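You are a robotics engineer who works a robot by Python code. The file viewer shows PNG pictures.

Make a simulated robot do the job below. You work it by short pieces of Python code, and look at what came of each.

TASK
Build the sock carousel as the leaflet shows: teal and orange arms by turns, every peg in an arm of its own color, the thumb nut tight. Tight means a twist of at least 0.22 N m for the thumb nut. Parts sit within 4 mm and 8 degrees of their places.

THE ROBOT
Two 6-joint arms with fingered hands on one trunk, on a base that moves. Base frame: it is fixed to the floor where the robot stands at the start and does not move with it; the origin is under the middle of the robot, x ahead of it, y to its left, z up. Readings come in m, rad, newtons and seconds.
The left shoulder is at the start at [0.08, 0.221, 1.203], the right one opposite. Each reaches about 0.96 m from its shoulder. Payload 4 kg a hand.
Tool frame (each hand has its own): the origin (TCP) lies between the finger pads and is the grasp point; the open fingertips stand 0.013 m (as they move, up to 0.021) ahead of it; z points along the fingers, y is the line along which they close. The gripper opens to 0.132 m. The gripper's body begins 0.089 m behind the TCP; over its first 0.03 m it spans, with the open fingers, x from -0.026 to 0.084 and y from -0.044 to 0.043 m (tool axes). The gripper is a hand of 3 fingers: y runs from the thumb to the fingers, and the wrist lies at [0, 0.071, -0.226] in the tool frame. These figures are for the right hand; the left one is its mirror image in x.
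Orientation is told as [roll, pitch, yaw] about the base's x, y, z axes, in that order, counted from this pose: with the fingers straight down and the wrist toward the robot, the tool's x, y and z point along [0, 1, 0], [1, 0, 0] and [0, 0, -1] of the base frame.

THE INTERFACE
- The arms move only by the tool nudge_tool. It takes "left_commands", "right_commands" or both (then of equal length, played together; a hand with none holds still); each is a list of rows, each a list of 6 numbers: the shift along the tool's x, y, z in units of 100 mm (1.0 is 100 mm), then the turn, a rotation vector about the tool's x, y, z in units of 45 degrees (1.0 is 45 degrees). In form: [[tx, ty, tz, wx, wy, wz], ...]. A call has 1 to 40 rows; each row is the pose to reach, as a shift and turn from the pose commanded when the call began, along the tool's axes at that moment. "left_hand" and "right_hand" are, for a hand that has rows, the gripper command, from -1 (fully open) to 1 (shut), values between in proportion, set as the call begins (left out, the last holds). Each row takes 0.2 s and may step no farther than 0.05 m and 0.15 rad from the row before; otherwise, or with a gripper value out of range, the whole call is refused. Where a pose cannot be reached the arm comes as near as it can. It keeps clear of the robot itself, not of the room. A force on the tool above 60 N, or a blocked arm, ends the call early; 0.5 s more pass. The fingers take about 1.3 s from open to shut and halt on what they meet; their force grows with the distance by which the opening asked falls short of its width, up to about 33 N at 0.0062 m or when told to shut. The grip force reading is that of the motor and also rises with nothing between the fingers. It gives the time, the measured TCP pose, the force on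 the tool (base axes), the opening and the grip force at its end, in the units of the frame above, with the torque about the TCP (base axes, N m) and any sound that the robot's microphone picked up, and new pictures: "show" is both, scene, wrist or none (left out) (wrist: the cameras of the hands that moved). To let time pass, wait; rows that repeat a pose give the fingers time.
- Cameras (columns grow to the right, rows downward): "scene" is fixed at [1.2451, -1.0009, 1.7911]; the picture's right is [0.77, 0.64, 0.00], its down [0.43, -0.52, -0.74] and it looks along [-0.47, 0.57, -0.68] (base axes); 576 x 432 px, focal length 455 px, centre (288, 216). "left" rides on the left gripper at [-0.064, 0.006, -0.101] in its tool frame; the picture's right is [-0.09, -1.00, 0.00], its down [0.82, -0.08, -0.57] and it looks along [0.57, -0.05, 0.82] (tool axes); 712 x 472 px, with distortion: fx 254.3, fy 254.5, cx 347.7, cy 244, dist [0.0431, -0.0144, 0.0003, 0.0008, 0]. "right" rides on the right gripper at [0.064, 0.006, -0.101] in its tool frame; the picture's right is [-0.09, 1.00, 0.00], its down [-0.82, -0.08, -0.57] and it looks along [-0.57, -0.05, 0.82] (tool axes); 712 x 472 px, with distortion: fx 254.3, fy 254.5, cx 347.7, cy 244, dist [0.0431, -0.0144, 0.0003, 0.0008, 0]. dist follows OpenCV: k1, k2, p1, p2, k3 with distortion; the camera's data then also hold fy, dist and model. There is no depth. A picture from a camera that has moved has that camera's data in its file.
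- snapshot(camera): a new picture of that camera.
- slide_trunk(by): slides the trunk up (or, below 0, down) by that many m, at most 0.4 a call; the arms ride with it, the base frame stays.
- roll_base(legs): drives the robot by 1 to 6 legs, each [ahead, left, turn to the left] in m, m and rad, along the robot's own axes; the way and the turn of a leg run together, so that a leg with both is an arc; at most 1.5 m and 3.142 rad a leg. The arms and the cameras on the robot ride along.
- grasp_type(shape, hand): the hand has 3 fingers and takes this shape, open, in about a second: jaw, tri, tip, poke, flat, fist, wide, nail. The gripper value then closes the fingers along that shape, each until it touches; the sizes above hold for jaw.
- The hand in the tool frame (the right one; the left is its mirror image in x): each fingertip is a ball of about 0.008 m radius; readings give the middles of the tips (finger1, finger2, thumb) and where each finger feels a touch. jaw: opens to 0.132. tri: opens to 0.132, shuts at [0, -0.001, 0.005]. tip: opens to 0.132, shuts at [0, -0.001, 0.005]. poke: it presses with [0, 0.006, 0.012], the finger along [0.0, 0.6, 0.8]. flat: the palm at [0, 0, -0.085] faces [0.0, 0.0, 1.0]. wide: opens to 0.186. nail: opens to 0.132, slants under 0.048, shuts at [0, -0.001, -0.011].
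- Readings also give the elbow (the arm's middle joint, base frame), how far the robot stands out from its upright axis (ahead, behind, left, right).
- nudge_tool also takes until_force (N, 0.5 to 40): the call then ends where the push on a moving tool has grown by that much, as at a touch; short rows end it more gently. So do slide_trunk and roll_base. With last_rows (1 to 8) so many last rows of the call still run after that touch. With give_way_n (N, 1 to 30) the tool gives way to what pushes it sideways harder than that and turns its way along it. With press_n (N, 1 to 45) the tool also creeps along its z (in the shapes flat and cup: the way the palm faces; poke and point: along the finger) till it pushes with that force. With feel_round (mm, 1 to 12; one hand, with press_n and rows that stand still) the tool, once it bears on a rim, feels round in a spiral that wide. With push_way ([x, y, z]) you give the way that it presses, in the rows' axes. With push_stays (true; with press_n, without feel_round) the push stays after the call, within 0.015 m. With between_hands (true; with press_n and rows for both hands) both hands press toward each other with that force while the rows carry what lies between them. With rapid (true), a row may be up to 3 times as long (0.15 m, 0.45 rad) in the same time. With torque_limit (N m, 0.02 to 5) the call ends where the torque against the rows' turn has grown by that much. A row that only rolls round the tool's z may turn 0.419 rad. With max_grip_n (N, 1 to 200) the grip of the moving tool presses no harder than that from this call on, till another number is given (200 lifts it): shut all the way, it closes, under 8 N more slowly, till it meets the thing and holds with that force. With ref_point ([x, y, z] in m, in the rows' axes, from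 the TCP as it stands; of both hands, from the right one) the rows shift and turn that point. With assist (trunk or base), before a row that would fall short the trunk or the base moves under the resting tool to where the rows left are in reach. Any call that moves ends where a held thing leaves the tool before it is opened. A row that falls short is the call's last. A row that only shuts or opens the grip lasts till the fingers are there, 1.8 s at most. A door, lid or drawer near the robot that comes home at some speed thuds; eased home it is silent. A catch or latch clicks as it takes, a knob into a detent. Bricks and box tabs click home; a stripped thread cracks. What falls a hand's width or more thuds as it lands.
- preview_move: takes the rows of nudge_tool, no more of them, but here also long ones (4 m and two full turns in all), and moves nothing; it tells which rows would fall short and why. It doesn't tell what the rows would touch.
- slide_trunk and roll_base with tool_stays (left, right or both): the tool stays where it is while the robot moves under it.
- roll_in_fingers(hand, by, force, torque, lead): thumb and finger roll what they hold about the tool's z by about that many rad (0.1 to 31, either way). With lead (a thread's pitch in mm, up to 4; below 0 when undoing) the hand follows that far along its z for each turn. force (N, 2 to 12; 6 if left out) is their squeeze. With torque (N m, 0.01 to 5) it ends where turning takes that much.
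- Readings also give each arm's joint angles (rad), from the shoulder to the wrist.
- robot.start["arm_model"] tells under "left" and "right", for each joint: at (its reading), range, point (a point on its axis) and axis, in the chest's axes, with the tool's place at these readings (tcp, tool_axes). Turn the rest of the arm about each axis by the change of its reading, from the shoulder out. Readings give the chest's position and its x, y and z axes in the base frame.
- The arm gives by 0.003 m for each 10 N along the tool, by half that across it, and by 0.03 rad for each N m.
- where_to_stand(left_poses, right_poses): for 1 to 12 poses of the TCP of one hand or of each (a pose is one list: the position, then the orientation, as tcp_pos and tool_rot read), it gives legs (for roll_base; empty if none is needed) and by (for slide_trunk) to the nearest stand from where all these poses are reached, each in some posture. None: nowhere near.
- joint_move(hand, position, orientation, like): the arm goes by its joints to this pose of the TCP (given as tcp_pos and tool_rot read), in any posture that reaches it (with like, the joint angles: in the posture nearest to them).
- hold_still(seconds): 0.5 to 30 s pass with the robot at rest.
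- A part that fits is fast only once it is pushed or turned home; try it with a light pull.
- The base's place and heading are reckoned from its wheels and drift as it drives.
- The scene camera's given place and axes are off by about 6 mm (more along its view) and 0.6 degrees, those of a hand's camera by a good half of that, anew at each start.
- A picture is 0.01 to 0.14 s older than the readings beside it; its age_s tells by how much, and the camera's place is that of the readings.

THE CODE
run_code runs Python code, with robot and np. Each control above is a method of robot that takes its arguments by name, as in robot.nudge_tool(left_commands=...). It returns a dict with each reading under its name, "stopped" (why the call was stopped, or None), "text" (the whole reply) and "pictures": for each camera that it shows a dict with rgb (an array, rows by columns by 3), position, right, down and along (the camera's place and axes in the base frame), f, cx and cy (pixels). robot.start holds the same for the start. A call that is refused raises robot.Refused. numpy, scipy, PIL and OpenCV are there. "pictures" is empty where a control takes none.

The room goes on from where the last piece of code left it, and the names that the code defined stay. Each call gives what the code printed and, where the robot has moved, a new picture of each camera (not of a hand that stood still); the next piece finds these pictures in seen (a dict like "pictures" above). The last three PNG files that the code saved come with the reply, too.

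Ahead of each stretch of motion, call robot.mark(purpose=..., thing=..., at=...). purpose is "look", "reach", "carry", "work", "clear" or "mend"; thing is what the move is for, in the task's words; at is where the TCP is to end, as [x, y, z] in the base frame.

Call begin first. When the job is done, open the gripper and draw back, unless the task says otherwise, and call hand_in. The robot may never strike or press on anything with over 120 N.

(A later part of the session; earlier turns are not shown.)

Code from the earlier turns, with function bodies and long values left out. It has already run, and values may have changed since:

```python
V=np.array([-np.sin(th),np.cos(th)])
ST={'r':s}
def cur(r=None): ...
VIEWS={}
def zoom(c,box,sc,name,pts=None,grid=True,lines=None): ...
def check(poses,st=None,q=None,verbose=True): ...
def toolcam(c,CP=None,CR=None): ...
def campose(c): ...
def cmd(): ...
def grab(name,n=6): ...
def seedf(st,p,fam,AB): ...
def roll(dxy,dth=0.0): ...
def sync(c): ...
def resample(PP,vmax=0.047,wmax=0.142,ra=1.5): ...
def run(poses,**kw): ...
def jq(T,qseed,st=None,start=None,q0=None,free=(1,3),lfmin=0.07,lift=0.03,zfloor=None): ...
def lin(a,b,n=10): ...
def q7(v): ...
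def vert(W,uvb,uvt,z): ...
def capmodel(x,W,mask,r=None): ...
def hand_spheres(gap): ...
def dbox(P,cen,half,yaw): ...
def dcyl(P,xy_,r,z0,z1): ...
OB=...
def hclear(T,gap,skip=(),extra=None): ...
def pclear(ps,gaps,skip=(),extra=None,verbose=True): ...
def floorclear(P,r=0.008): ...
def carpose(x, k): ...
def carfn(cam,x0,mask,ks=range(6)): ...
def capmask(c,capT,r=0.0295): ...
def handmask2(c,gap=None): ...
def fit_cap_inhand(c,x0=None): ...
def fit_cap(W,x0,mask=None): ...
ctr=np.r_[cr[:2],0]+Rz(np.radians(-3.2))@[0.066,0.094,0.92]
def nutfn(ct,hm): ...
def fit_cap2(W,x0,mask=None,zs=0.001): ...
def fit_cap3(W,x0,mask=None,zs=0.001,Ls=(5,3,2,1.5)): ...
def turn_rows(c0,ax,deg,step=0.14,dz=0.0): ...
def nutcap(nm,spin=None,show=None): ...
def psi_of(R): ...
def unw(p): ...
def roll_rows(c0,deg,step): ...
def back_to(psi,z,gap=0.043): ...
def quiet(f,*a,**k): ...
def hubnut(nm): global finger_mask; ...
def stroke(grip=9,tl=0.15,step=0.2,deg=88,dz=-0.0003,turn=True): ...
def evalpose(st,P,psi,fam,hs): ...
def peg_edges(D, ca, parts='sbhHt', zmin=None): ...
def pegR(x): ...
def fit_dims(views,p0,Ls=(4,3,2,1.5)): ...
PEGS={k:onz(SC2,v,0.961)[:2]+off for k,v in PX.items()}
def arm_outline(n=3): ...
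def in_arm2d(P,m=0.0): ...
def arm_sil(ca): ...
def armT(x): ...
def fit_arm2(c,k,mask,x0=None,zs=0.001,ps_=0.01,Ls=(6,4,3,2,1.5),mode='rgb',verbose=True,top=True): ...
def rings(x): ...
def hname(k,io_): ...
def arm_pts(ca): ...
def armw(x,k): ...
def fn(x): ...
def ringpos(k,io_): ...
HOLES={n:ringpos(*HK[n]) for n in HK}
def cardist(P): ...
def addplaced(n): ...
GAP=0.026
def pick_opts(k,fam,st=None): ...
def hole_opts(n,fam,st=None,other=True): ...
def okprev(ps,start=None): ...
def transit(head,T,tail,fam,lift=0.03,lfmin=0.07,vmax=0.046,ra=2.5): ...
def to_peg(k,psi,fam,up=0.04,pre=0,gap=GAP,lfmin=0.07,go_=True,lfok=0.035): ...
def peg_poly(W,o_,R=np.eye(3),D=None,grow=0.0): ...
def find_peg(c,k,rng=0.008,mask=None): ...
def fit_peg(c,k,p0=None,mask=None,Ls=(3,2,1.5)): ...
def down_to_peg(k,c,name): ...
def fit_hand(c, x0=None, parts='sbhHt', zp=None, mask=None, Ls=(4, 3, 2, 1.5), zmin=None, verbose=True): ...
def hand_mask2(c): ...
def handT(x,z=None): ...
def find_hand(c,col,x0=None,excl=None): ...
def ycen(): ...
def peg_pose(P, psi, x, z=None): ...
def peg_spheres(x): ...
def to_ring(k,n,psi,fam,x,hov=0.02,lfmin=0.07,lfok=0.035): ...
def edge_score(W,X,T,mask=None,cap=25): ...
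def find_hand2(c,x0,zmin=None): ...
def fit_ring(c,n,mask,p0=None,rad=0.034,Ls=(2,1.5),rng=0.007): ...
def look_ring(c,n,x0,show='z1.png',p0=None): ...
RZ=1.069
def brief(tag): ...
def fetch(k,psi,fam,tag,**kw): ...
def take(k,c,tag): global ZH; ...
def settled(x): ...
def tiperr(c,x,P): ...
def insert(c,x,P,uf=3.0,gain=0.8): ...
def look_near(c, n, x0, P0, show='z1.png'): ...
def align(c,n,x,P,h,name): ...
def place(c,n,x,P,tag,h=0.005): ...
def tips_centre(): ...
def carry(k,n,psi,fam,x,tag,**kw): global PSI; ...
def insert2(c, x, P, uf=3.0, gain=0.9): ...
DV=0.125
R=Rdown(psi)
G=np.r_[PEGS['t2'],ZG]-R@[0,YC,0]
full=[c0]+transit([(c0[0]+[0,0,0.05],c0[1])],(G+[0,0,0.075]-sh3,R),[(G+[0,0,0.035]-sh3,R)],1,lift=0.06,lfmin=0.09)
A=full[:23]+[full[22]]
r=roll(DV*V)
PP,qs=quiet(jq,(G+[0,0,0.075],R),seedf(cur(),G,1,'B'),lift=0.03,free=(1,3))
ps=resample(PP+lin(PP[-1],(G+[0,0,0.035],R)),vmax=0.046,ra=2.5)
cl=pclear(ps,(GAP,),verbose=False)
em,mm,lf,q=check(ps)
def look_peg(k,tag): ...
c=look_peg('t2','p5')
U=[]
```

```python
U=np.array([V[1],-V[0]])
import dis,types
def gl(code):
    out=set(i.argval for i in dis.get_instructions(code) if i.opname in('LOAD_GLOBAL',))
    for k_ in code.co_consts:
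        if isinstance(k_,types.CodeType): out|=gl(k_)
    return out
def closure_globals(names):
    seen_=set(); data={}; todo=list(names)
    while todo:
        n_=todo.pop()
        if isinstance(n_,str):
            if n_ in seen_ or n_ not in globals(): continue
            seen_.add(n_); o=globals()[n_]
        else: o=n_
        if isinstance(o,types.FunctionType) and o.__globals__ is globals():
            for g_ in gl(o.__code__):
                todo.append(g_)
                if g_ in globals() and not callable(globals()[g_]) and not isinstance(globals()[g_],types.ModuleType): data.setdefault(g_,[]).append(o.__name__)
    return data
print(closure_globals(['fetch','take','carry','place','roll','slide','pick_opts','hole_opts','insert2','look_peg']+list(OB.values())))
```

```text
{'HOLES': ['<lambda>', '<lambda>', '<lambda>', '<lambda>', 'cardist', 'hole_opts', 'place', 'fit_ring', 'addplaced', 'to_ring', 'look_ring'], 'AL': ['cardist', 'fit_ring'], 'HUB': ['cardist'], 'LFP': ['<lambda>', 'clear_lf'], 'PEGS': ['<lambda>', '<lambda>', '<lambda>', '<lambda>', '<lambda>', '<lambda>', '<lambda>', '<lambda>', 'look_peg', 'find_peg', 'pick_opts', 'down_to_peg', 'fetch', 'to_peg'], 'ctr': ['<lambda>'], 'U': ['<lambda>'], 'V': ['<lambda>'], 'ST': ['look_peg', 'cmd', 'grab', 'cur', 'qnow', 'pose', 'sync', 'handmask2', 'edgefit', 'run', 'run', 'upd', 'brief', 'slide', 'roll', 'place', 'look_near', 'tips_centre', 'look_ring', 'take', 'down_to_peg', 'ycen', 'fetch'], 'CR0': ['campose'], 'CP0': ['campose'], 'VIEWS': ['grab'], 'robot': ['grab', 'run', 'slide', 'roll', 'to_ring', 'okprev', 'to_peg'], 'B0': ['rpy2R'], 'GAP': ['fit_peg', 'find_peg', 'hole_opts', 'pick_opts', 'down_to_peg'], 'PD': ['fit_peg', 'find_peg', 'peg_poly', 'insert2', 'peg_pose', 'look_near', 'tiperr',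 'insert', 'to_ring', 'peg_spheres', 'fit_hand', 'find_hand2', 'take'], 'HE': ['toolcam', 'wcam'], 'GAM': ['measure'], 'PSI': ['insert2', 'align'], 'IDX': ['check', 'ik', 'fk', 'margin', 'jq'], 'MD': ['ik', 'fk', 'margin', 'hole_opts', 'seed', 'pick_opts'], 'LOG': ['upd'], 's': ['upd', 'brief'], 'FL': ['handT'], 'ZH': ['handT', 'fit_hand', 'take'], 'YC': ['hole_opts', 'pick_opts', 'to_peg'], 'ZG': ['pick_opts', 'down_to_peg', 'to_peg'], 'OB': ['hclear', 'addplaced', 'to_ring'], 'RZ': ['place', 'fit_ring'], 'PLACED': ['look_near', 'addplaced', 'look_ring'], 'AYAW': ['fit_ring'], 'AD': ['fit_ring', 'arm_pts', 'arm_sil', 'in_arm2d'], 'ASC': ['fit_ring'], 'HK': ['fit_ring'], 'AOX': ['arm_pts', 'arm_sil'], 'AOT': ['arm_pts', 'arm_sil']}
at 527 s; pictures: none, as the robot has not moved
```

```python
print(ctr,U,V,hclear(cmd(),GAP)[:4])
XH=take('t2',c,'p5'); print(tips_centre())
```

```text
[ 0.5953 -0.1398  0.92  ] [ 0.9877 -0.1564] [0.1564 0.9877] [('t2', np.float64(0.0230754565648607)), ('o4', np.float64(0.03969909817854233)), ('o5', np.float64(0.050352999670445674)), ('o3', np.float64(0.08018766372259445))]
down t=528.8 [0.7575, -0.006, 0.9596] psi 119 F [-0.1, -0.1, -0.3] grip 0.0 gap 0.0265 stop  []
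fit n=60 med=0.20 in=0.80
peg [ 0.7572 -0.0053] error in tool mm [0.9 0.4] clear ('o4', np.float64(0.024309842586083243))
grip t=530.2 [0.7574, -0.006, 0.9596] psi 119 F [0.2, 0.7, 0.3] grip 6.8 gap 0.0147 stop  []
[[0.0123, 0.0147, 0.0051], [-0.0119, 0.0144, 0.0051], [0.0004, -0.0162, 0.0024]] [[0.0076, 0.0087, 0.0055], [-0.0072, 0.0101, 0.0043], [-0.0009, -0.0083, 0.0028]]
fit n=48 med=0.09 in=0.94
ZH 0.0126 [-0.0007  0.001   0.0306 -0.0488] tip [-0.0036 -0.0008  0.0717]
(array([0.0004, 0.0016]), np.float64(0.01775645617176738))
at 530 s; pictures: scene, right, z1.png
```

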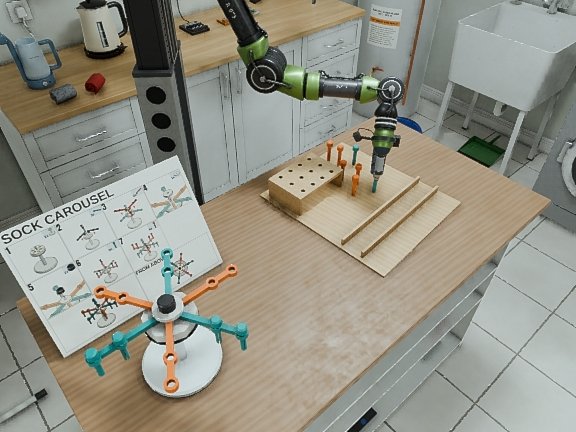

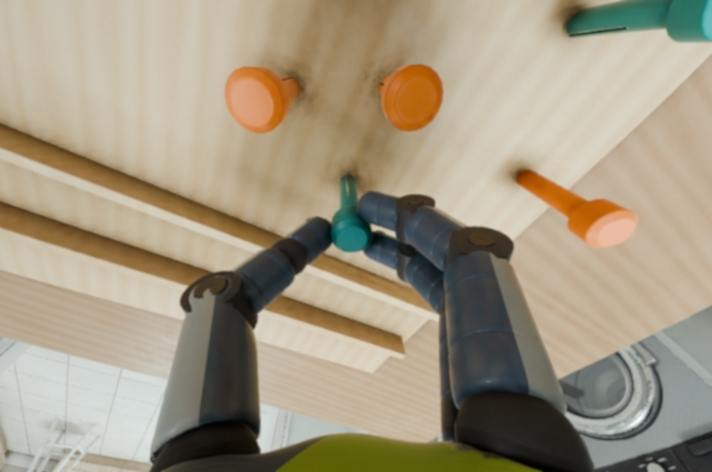

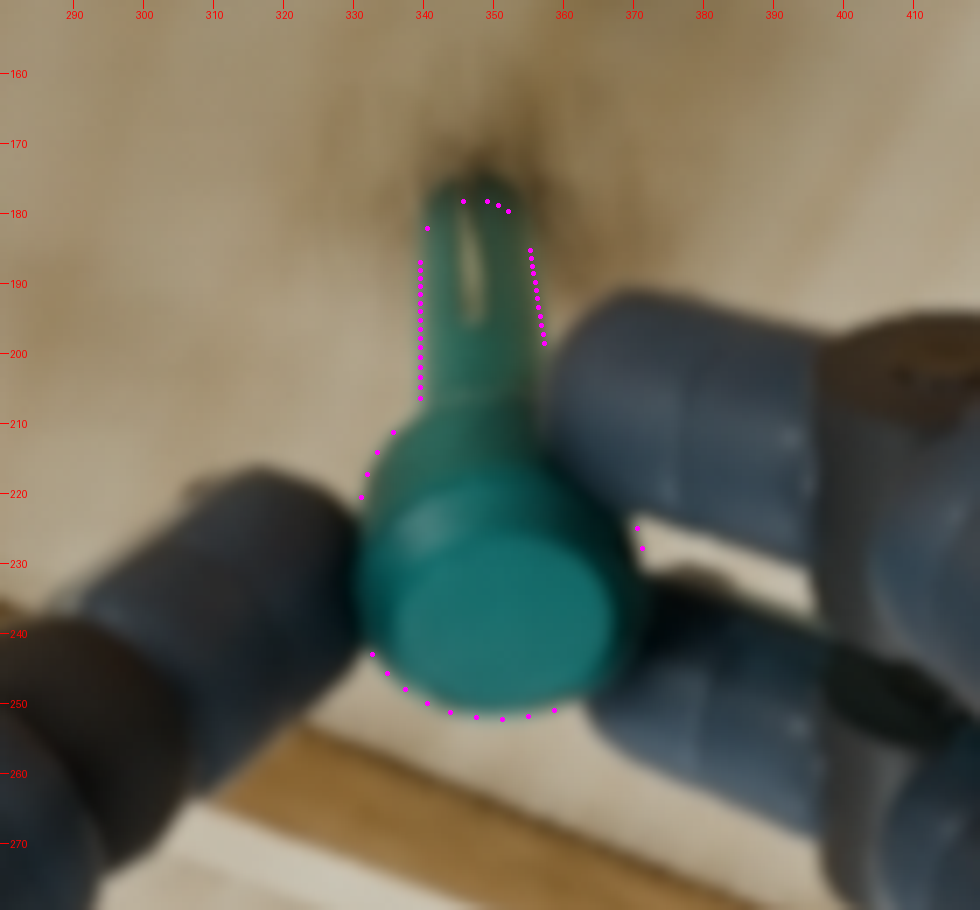

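```python
XH[3]=0.003
def place(c,n,x,P,tag,h=0.005):
    e,lean=tiperr(c,x,P); xa=x.copy()
    if np.linalg.norm(e[:2])>0.0025 or np.linalg.norm(lean)>0.035:
        c,x1,P=align(c,n,x,P,h,tag+'q'); xa=x1.copy(); xa[2]=0.75*x1[2]+0.25*x[2]; x=x1
    e,lean=tiperr(c,x,P); ST['near']=(c,x,P); assert np.linalg.norm(e[:2])<0.0035,'off'
    dz=insert2(c,xa,P); c=grab(tag+'s'); zoom(c,(280,150,420,280),7,'z2.png')
    assert dz<0.0035,'not seated'
    HOLES[n]=np.r_[P[:2],RZ]; addplaced(n)
c,XH,PR=carry('t2','t143i',52,1,XH,'p5')
```

```text
rows 23 first [('tray', 7), ('tray', 30), ('o4', 46), ('o5', 62), ('o5', 75)] min clear ('car', np.float64(0.014999999999999908))
check n=23 err=0.0001 margin=0.19 leaflet=0.097 dq=0.10 qend=[ 1.59  0.68  1.23 -0.68 -1.74 -1.92]
hover t=536.1 [0.6604, -0.6948, 1.1558] psi 52 F [0.2, -0.1, -0.3] grip 6.7 gap 0.0147 stop  []
tips centre mm [-0.9  1.3] 17.1
fit n=44 med=0.08 in=0.77
fit n=57 med=0.16 in=0.88
peg [-0.0008  0.0011  0.0207  0.0152] lean [ 18. -13.] mrad; ring-map mm [-0.6  2. ] tip-ring mm [-4.2 -1.5 15.4]
at 536 s; pictures: scene, right, z1.png
```

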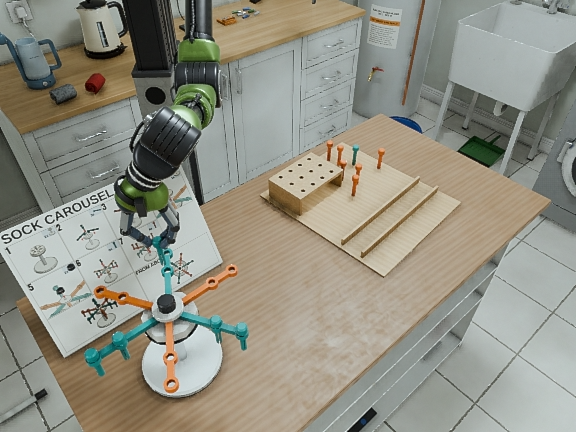

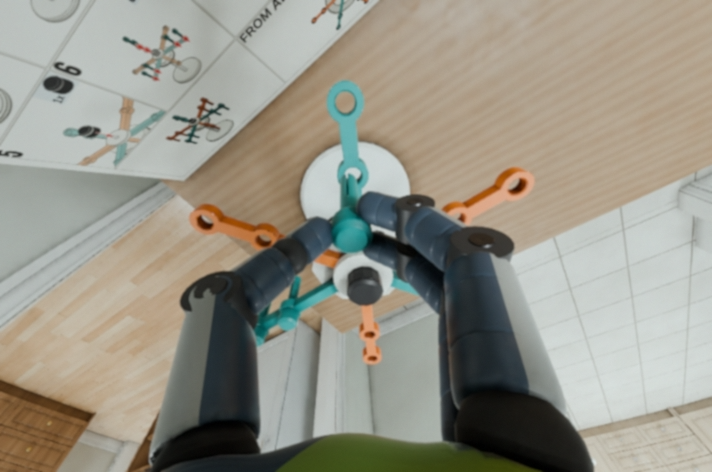

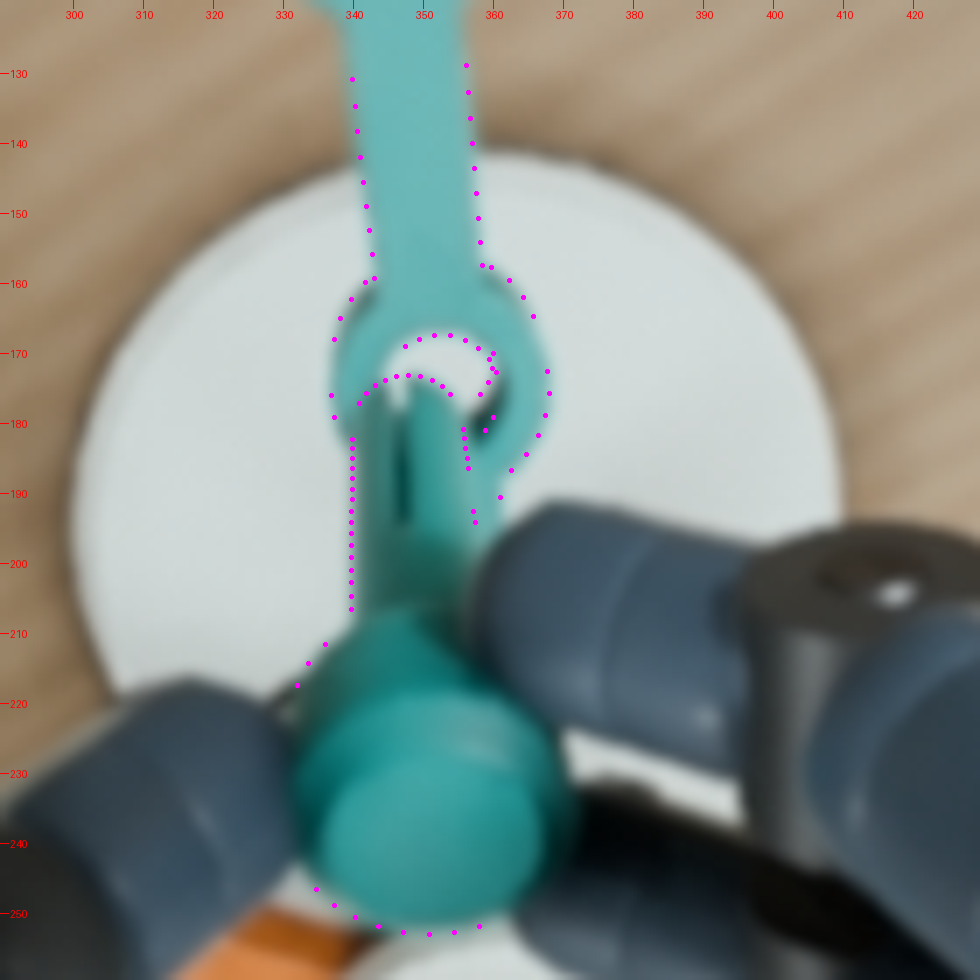

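```python
XH[3]=0.010
place(c,'t143i',XH,PR,'p5')
```

```text
near t=537.0 [0.6643, -0.6936, 1.1463] psi 52 F [-0.3, -0.5, 0.5] grip 6.9 gap 0.0145 stop  []
fit n=56 med=0.17 in=0.95
peg [-0.0008  0.001   0.0204  0.01  ] lean [ 0. -1.] ring moved mm [-0.5 -0.6] tip-ring mm [0.5 0.6 5. ]
shift mm [-0.5 -0.5  0. ] turn [-0.001 -0.     0.002]
insert t=541.1 [0.6628, -0.6929, 1.0787] psi 52 F [0.2, -0.8, 3.3] grip 6.7 gap 0.0152 stop  []
head underside above ring mm -2.9
at 541 s; pictures: scene, right, z1.png, z2.png
```

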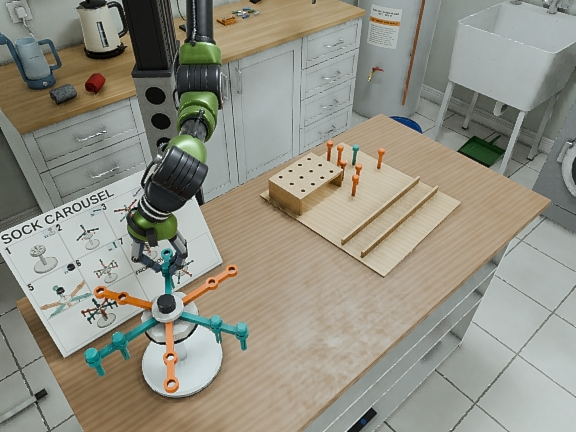

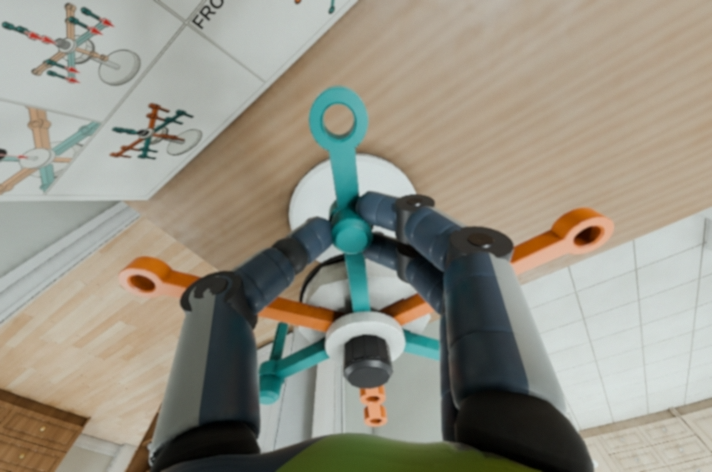

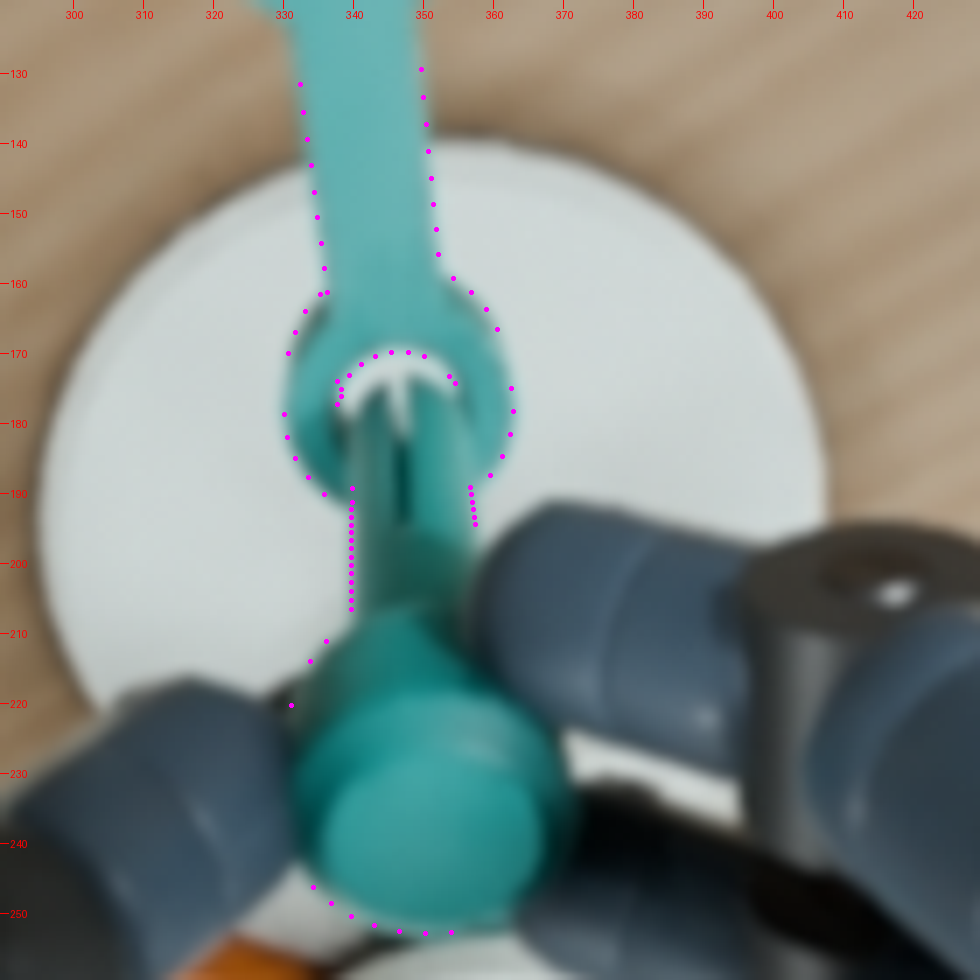

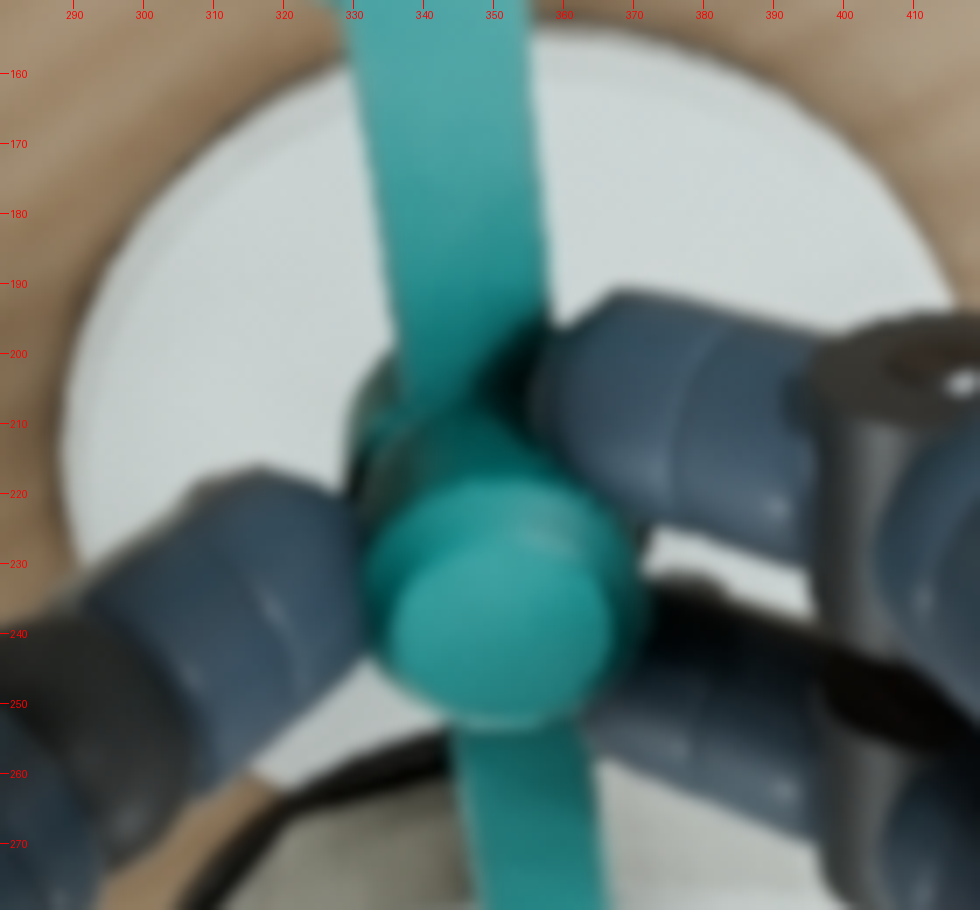

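```python
cc=VIEWS['p5p']; mk=hand_mask2(cc)|peg_poly(toolcam(cc),*handT(XH),grow=0.0015)
for n in ('t143o','o203o','o83o'):
    Pn=fit_ring(cc,n,mk); print(n,((Pn-HOLES[n])[:2]*1e3).round(1))
    if n=='t143o': HOLES[n]=np.r_[Pn[:2],RZ]
pick_opts('t0',1)
c=fetch('t0',140,1,'p6')
```

```text
fit n=80 med=0.21 in=0.95
t143o [-1.2  2.1]
fit n=80 med=0.22 in=0.70
o203o [-1.1  2.4]
fit n=78 med=0.28 in=0.73
o83o [-1.6  3.4]
t0 138(100) m0.17 o1 20 | 148(110) m0.28 o1 16 | 158(120) m0.38 o1 12 | 168(130) m0.47 o1 8 | 178(140) m0.56 o1 4 | 188(150) m0.44 o1 2 | 198(160) m0.26 o1 1
rows 24 min clear ('t0', np.float64(0.023307993931002288))
check n=24 err=0.0000 margin=0.25 leaflet=0.072 dq=0.10 qend=[-0.08  0.11  1.63 -0.7  -1.68 -1.71]
hover t=547.7 [0.637, 0.0648, 0.9939] psi 140 F [-0.4, 0.0, -0.1] grip 0.1 gap 0.0286 stop  []
fit n=57 med=0.18 in=1.00
peg [0.6334 0.0688] vs map mm [0.2 2.6]
at 548 s; pictures: scene, right, z2.png
```

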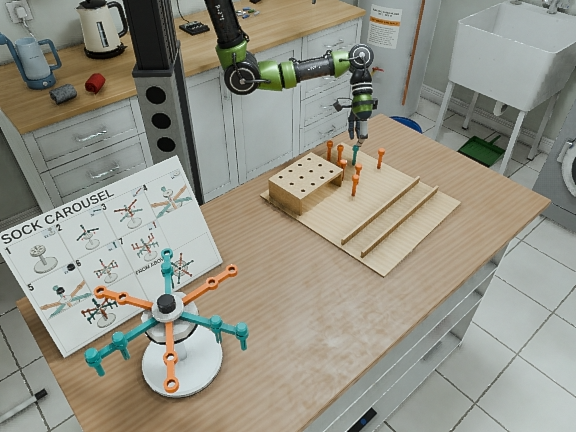

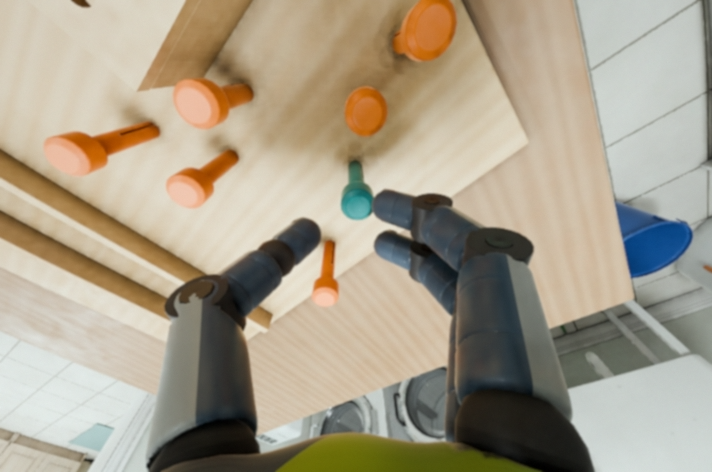

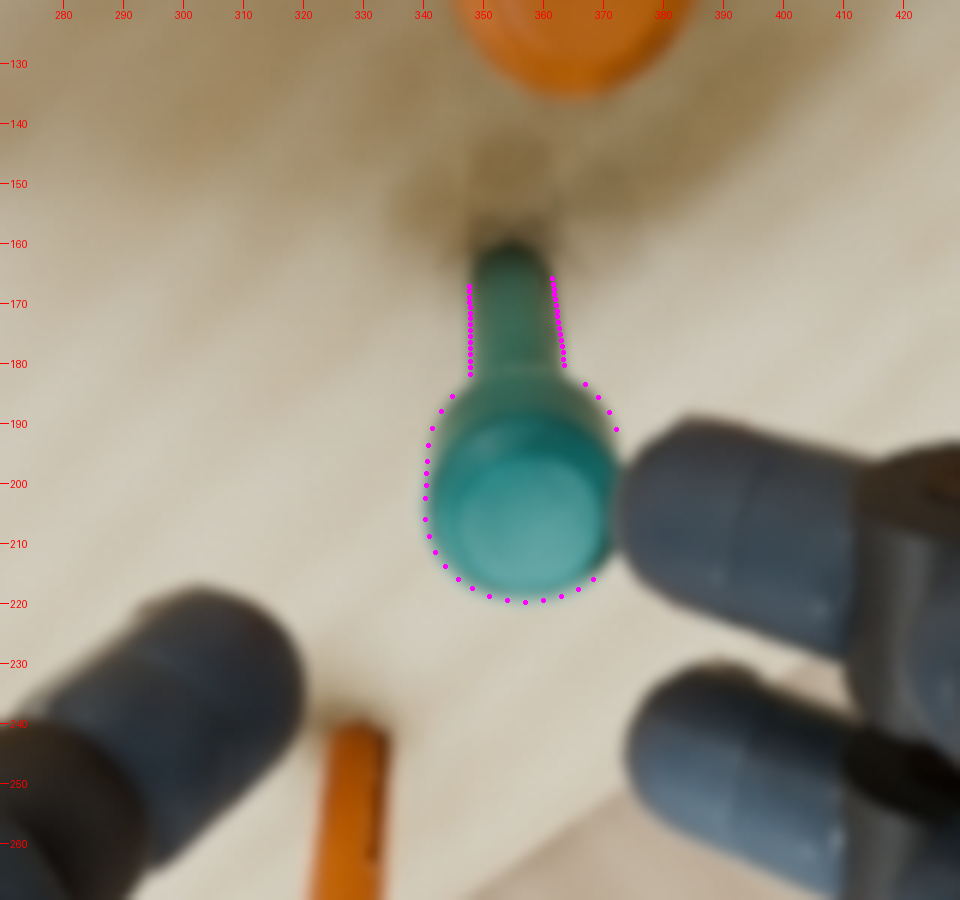

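```python
for n in ('o203o','o203i','o83o','o83i'): HOLES[n]=HOLES[n]+[-0.001,0.0023,0]
pts_=[]; NEWP={}
for k in ('o0','o1','o2','o3','o4','o5'):
    p=fit_peg(c,k); print(k,p.round(4),((p-PEGS[k])*1e3).round(1)); pts_.append(ST['used']); NEWP[k]=p
zoom(c,(30,0,480,320),2.2,'z3.png',pts=np.concatenate(pts_))
for k in ('o0','o1','o3'):
    if np.linalg.norm(NEWP[k]-PEGS[k])<0.008: PEGS[k]=NEWP[k]
XH=take('t0',c,'p6'); print(tips_centre())
```

```text
fit n=53 med=0.32 in=0.81
o0 [0.5569 0.0332] [ 1.3 -1.6]
fit n=34 med=0.21 in=0.82
o1 [0.5963 0.0365] [-1.8  2.6]
fit n=65 med=0.14 in=0.98
o2 [0.7063 0.1069] [1.1 2.4]
fit n=66 med=0.22 in=0.82
o3 [ 0.6512 -0.0232] [-2.4  5.3]
fit n=66 med=0.13 in=1.00
o4 [ 0.6975 -0.0077] [0.6 2. ]
fit n=65 med=0.16 in=0.94
o5 [ 0.7218 -0.0599] [0.7 1.6]
down t=549.1 [0.6353, 0.0683, 0.9607] psi 140 F [0.0, -0.3, 0.9] grip 0.0 gap 0.0286 stop  []
fit n=61 med=0.12 in=0.92
peg [0.6321 0.0682] error in tool mm [1.3 0.6] clear ('o1', np.float64(0.019680517227289918))
grip t=550.6 [0.6353, 0.0684, 0.9608] psi 140 F [-0.5, 0.3, -0.1] grip 4.7 gap 0.0126 stop  []
[[0.0116, 0.0132, 0.0063], [-0.0114, 0.0143, 0.0041], [0.0004, -0.016, 0.0042]] [[0.0068, 0.0081, 0.0059], [-0.0075, 0.0101, 0.0048], [-0.0007, -0.0094, 0.0041]]
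fit n=43 med=0.12 in=0.74
ZH 0.0129 [-0.0007  0.0008  0.0196 -0.0423] tip [-0.0032 -0.0004  0.072 ]
(array([-0.0005,  0.0011]), np.float64(0.017119107696996018))
at 551 s; pictures: scene, right, z3.png, z1.png
```

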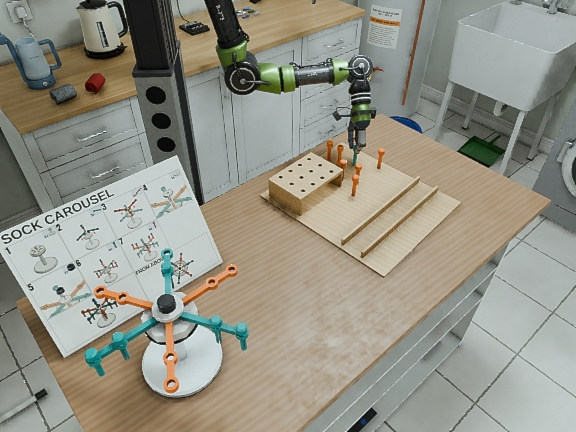

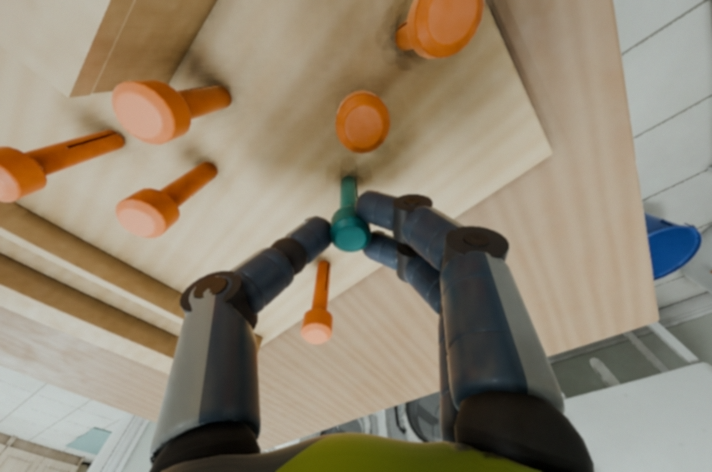

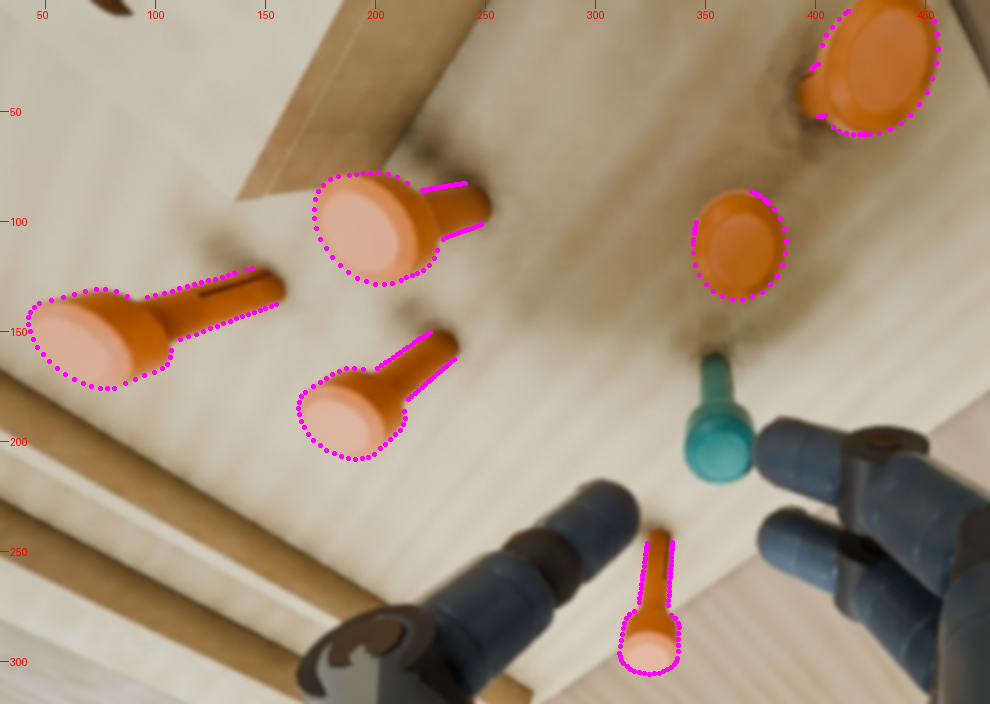

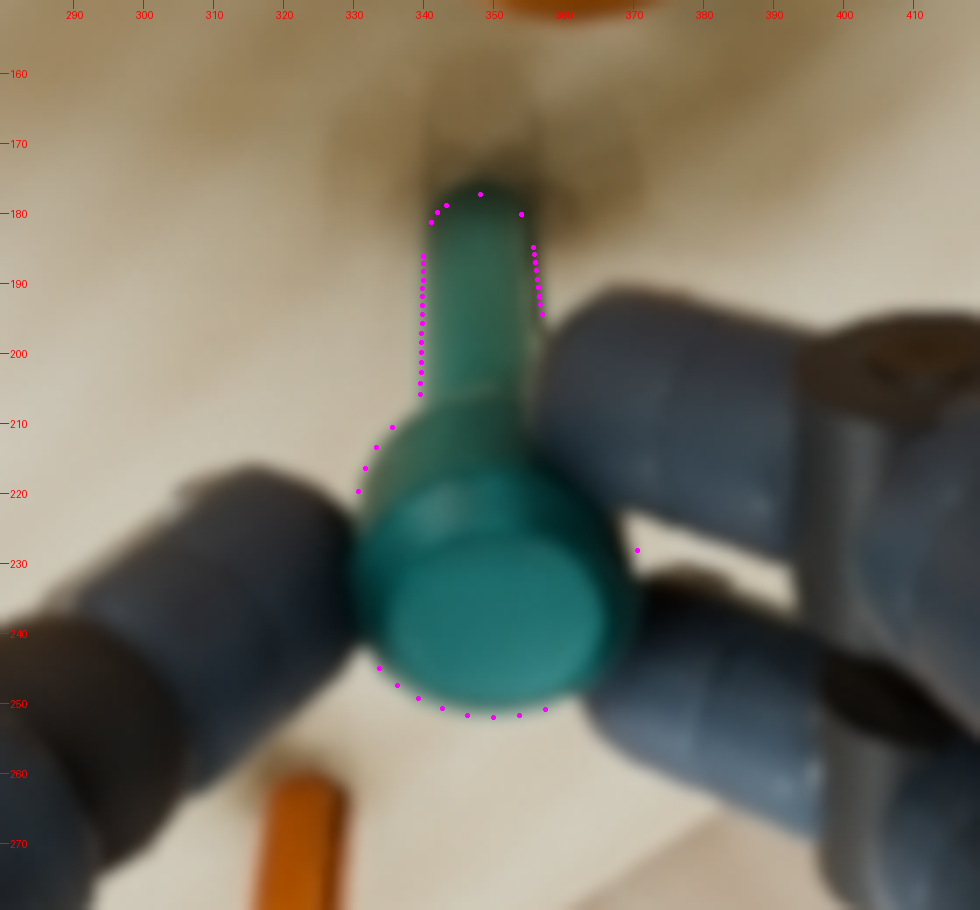

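```python
for k in ('o2','o4','o5'): PEGS[k]=(PEGS[k]+NEWP[k])/2
def settled(x): return np.r_[-0.0007,0.0011,0.017,0.005]
c,XH,PR=carry('t0','t143o',55,1,XH,'p6')
```

```text
rows 24 first [('tray', 7), ('o1', 27), ('o1', 33), ('o1', 52), ('o4', 60)] min clear ('car', np.float64(0.014999999999999908))
check n=24 err=0.0001 margin=0.15 leaflet=0.070 dq=0.10 qend=[ 1.6   0.53  1.5  -0.68 -1.78 -2.03]
hover t=556.0 [0.6246, -0.6643, 1.1538] psi 55 F [-0.3, -0.2, -0.5] grip 6.9 gap 0.0125 stop  []
tips centre mm [-0.7  0.7] 16.7
fit n=47 med=0.25 in=0.77
fit n=50 med=0.30 in=0.70
peg [-0.0008  0.0004 -0.015   0.0153] lean [ -9. -31.] mrad; ring-map mm [-0.5 -0.1] tip-ring mm [ 1.5  0.5 13. ]
at 556 s; pictures: scene, right, z1.png
```

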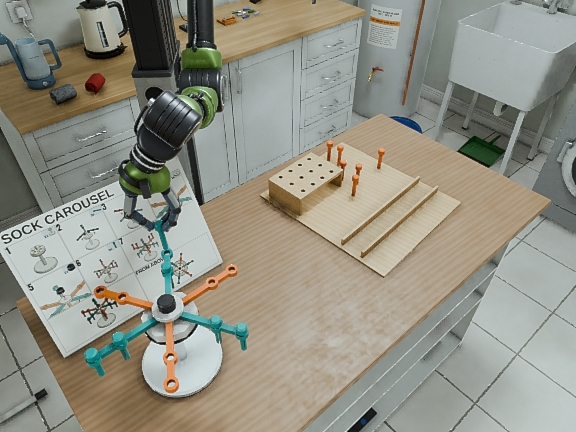

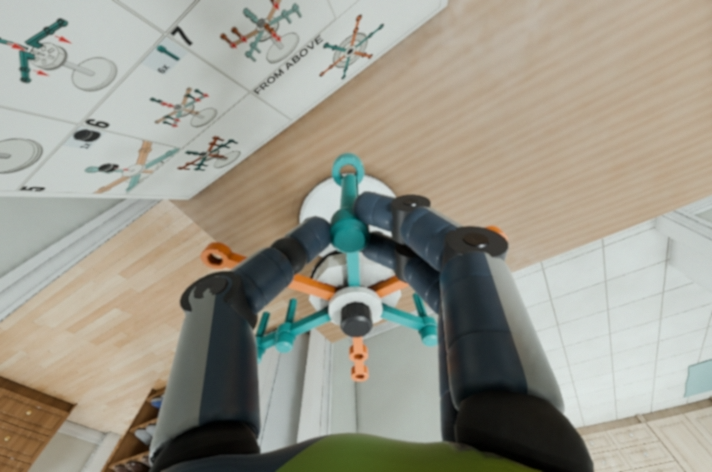

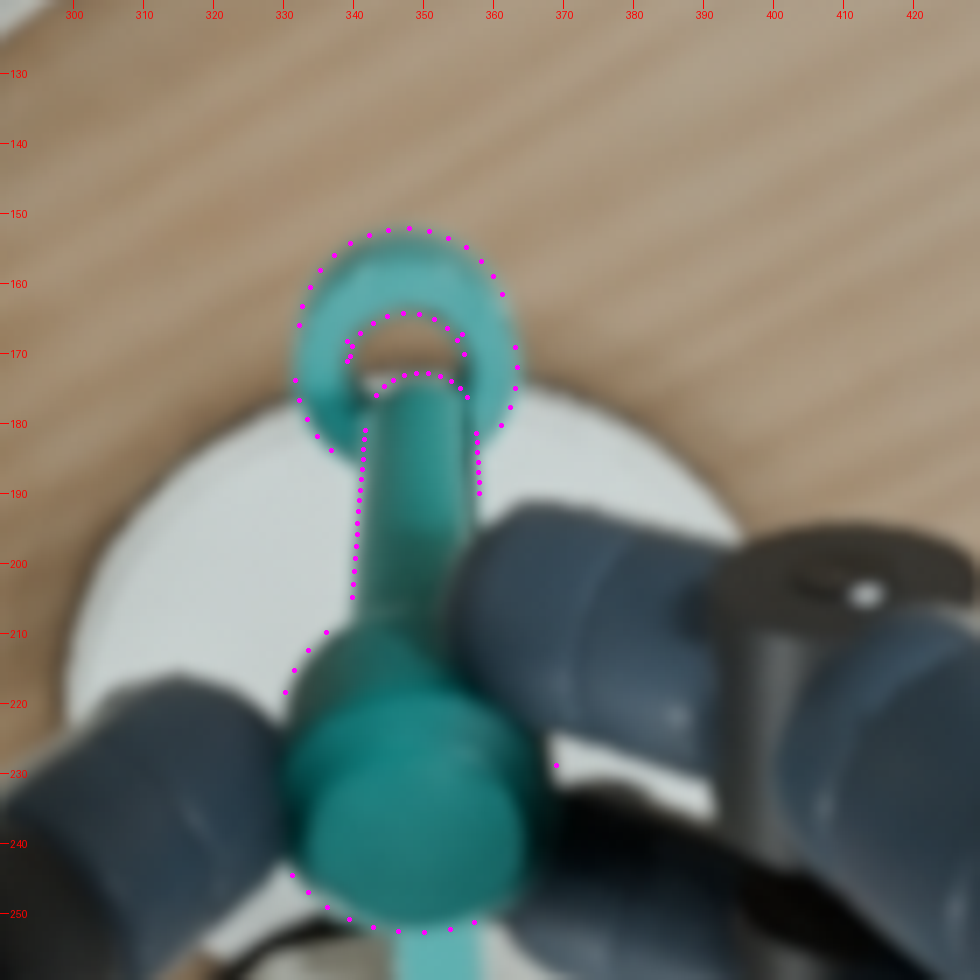

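```python
XH[3]=0.006; XH[2]=-0.009
place(c,'t143o',XH,PR,'p6')
```

```text
shift mm [-0.6  1.6  0. ] turn [-0.021  0.013 -0.002]
insert t=560.4 [0.6258, -0.6607, 1.082] psi 55 F [0.6, -1.1, 1.8] grip 5.0 gap 0.0132 stop  []
head underside above ring mm 0.1
at 560 s; pictures: scene, right, z2.png
```

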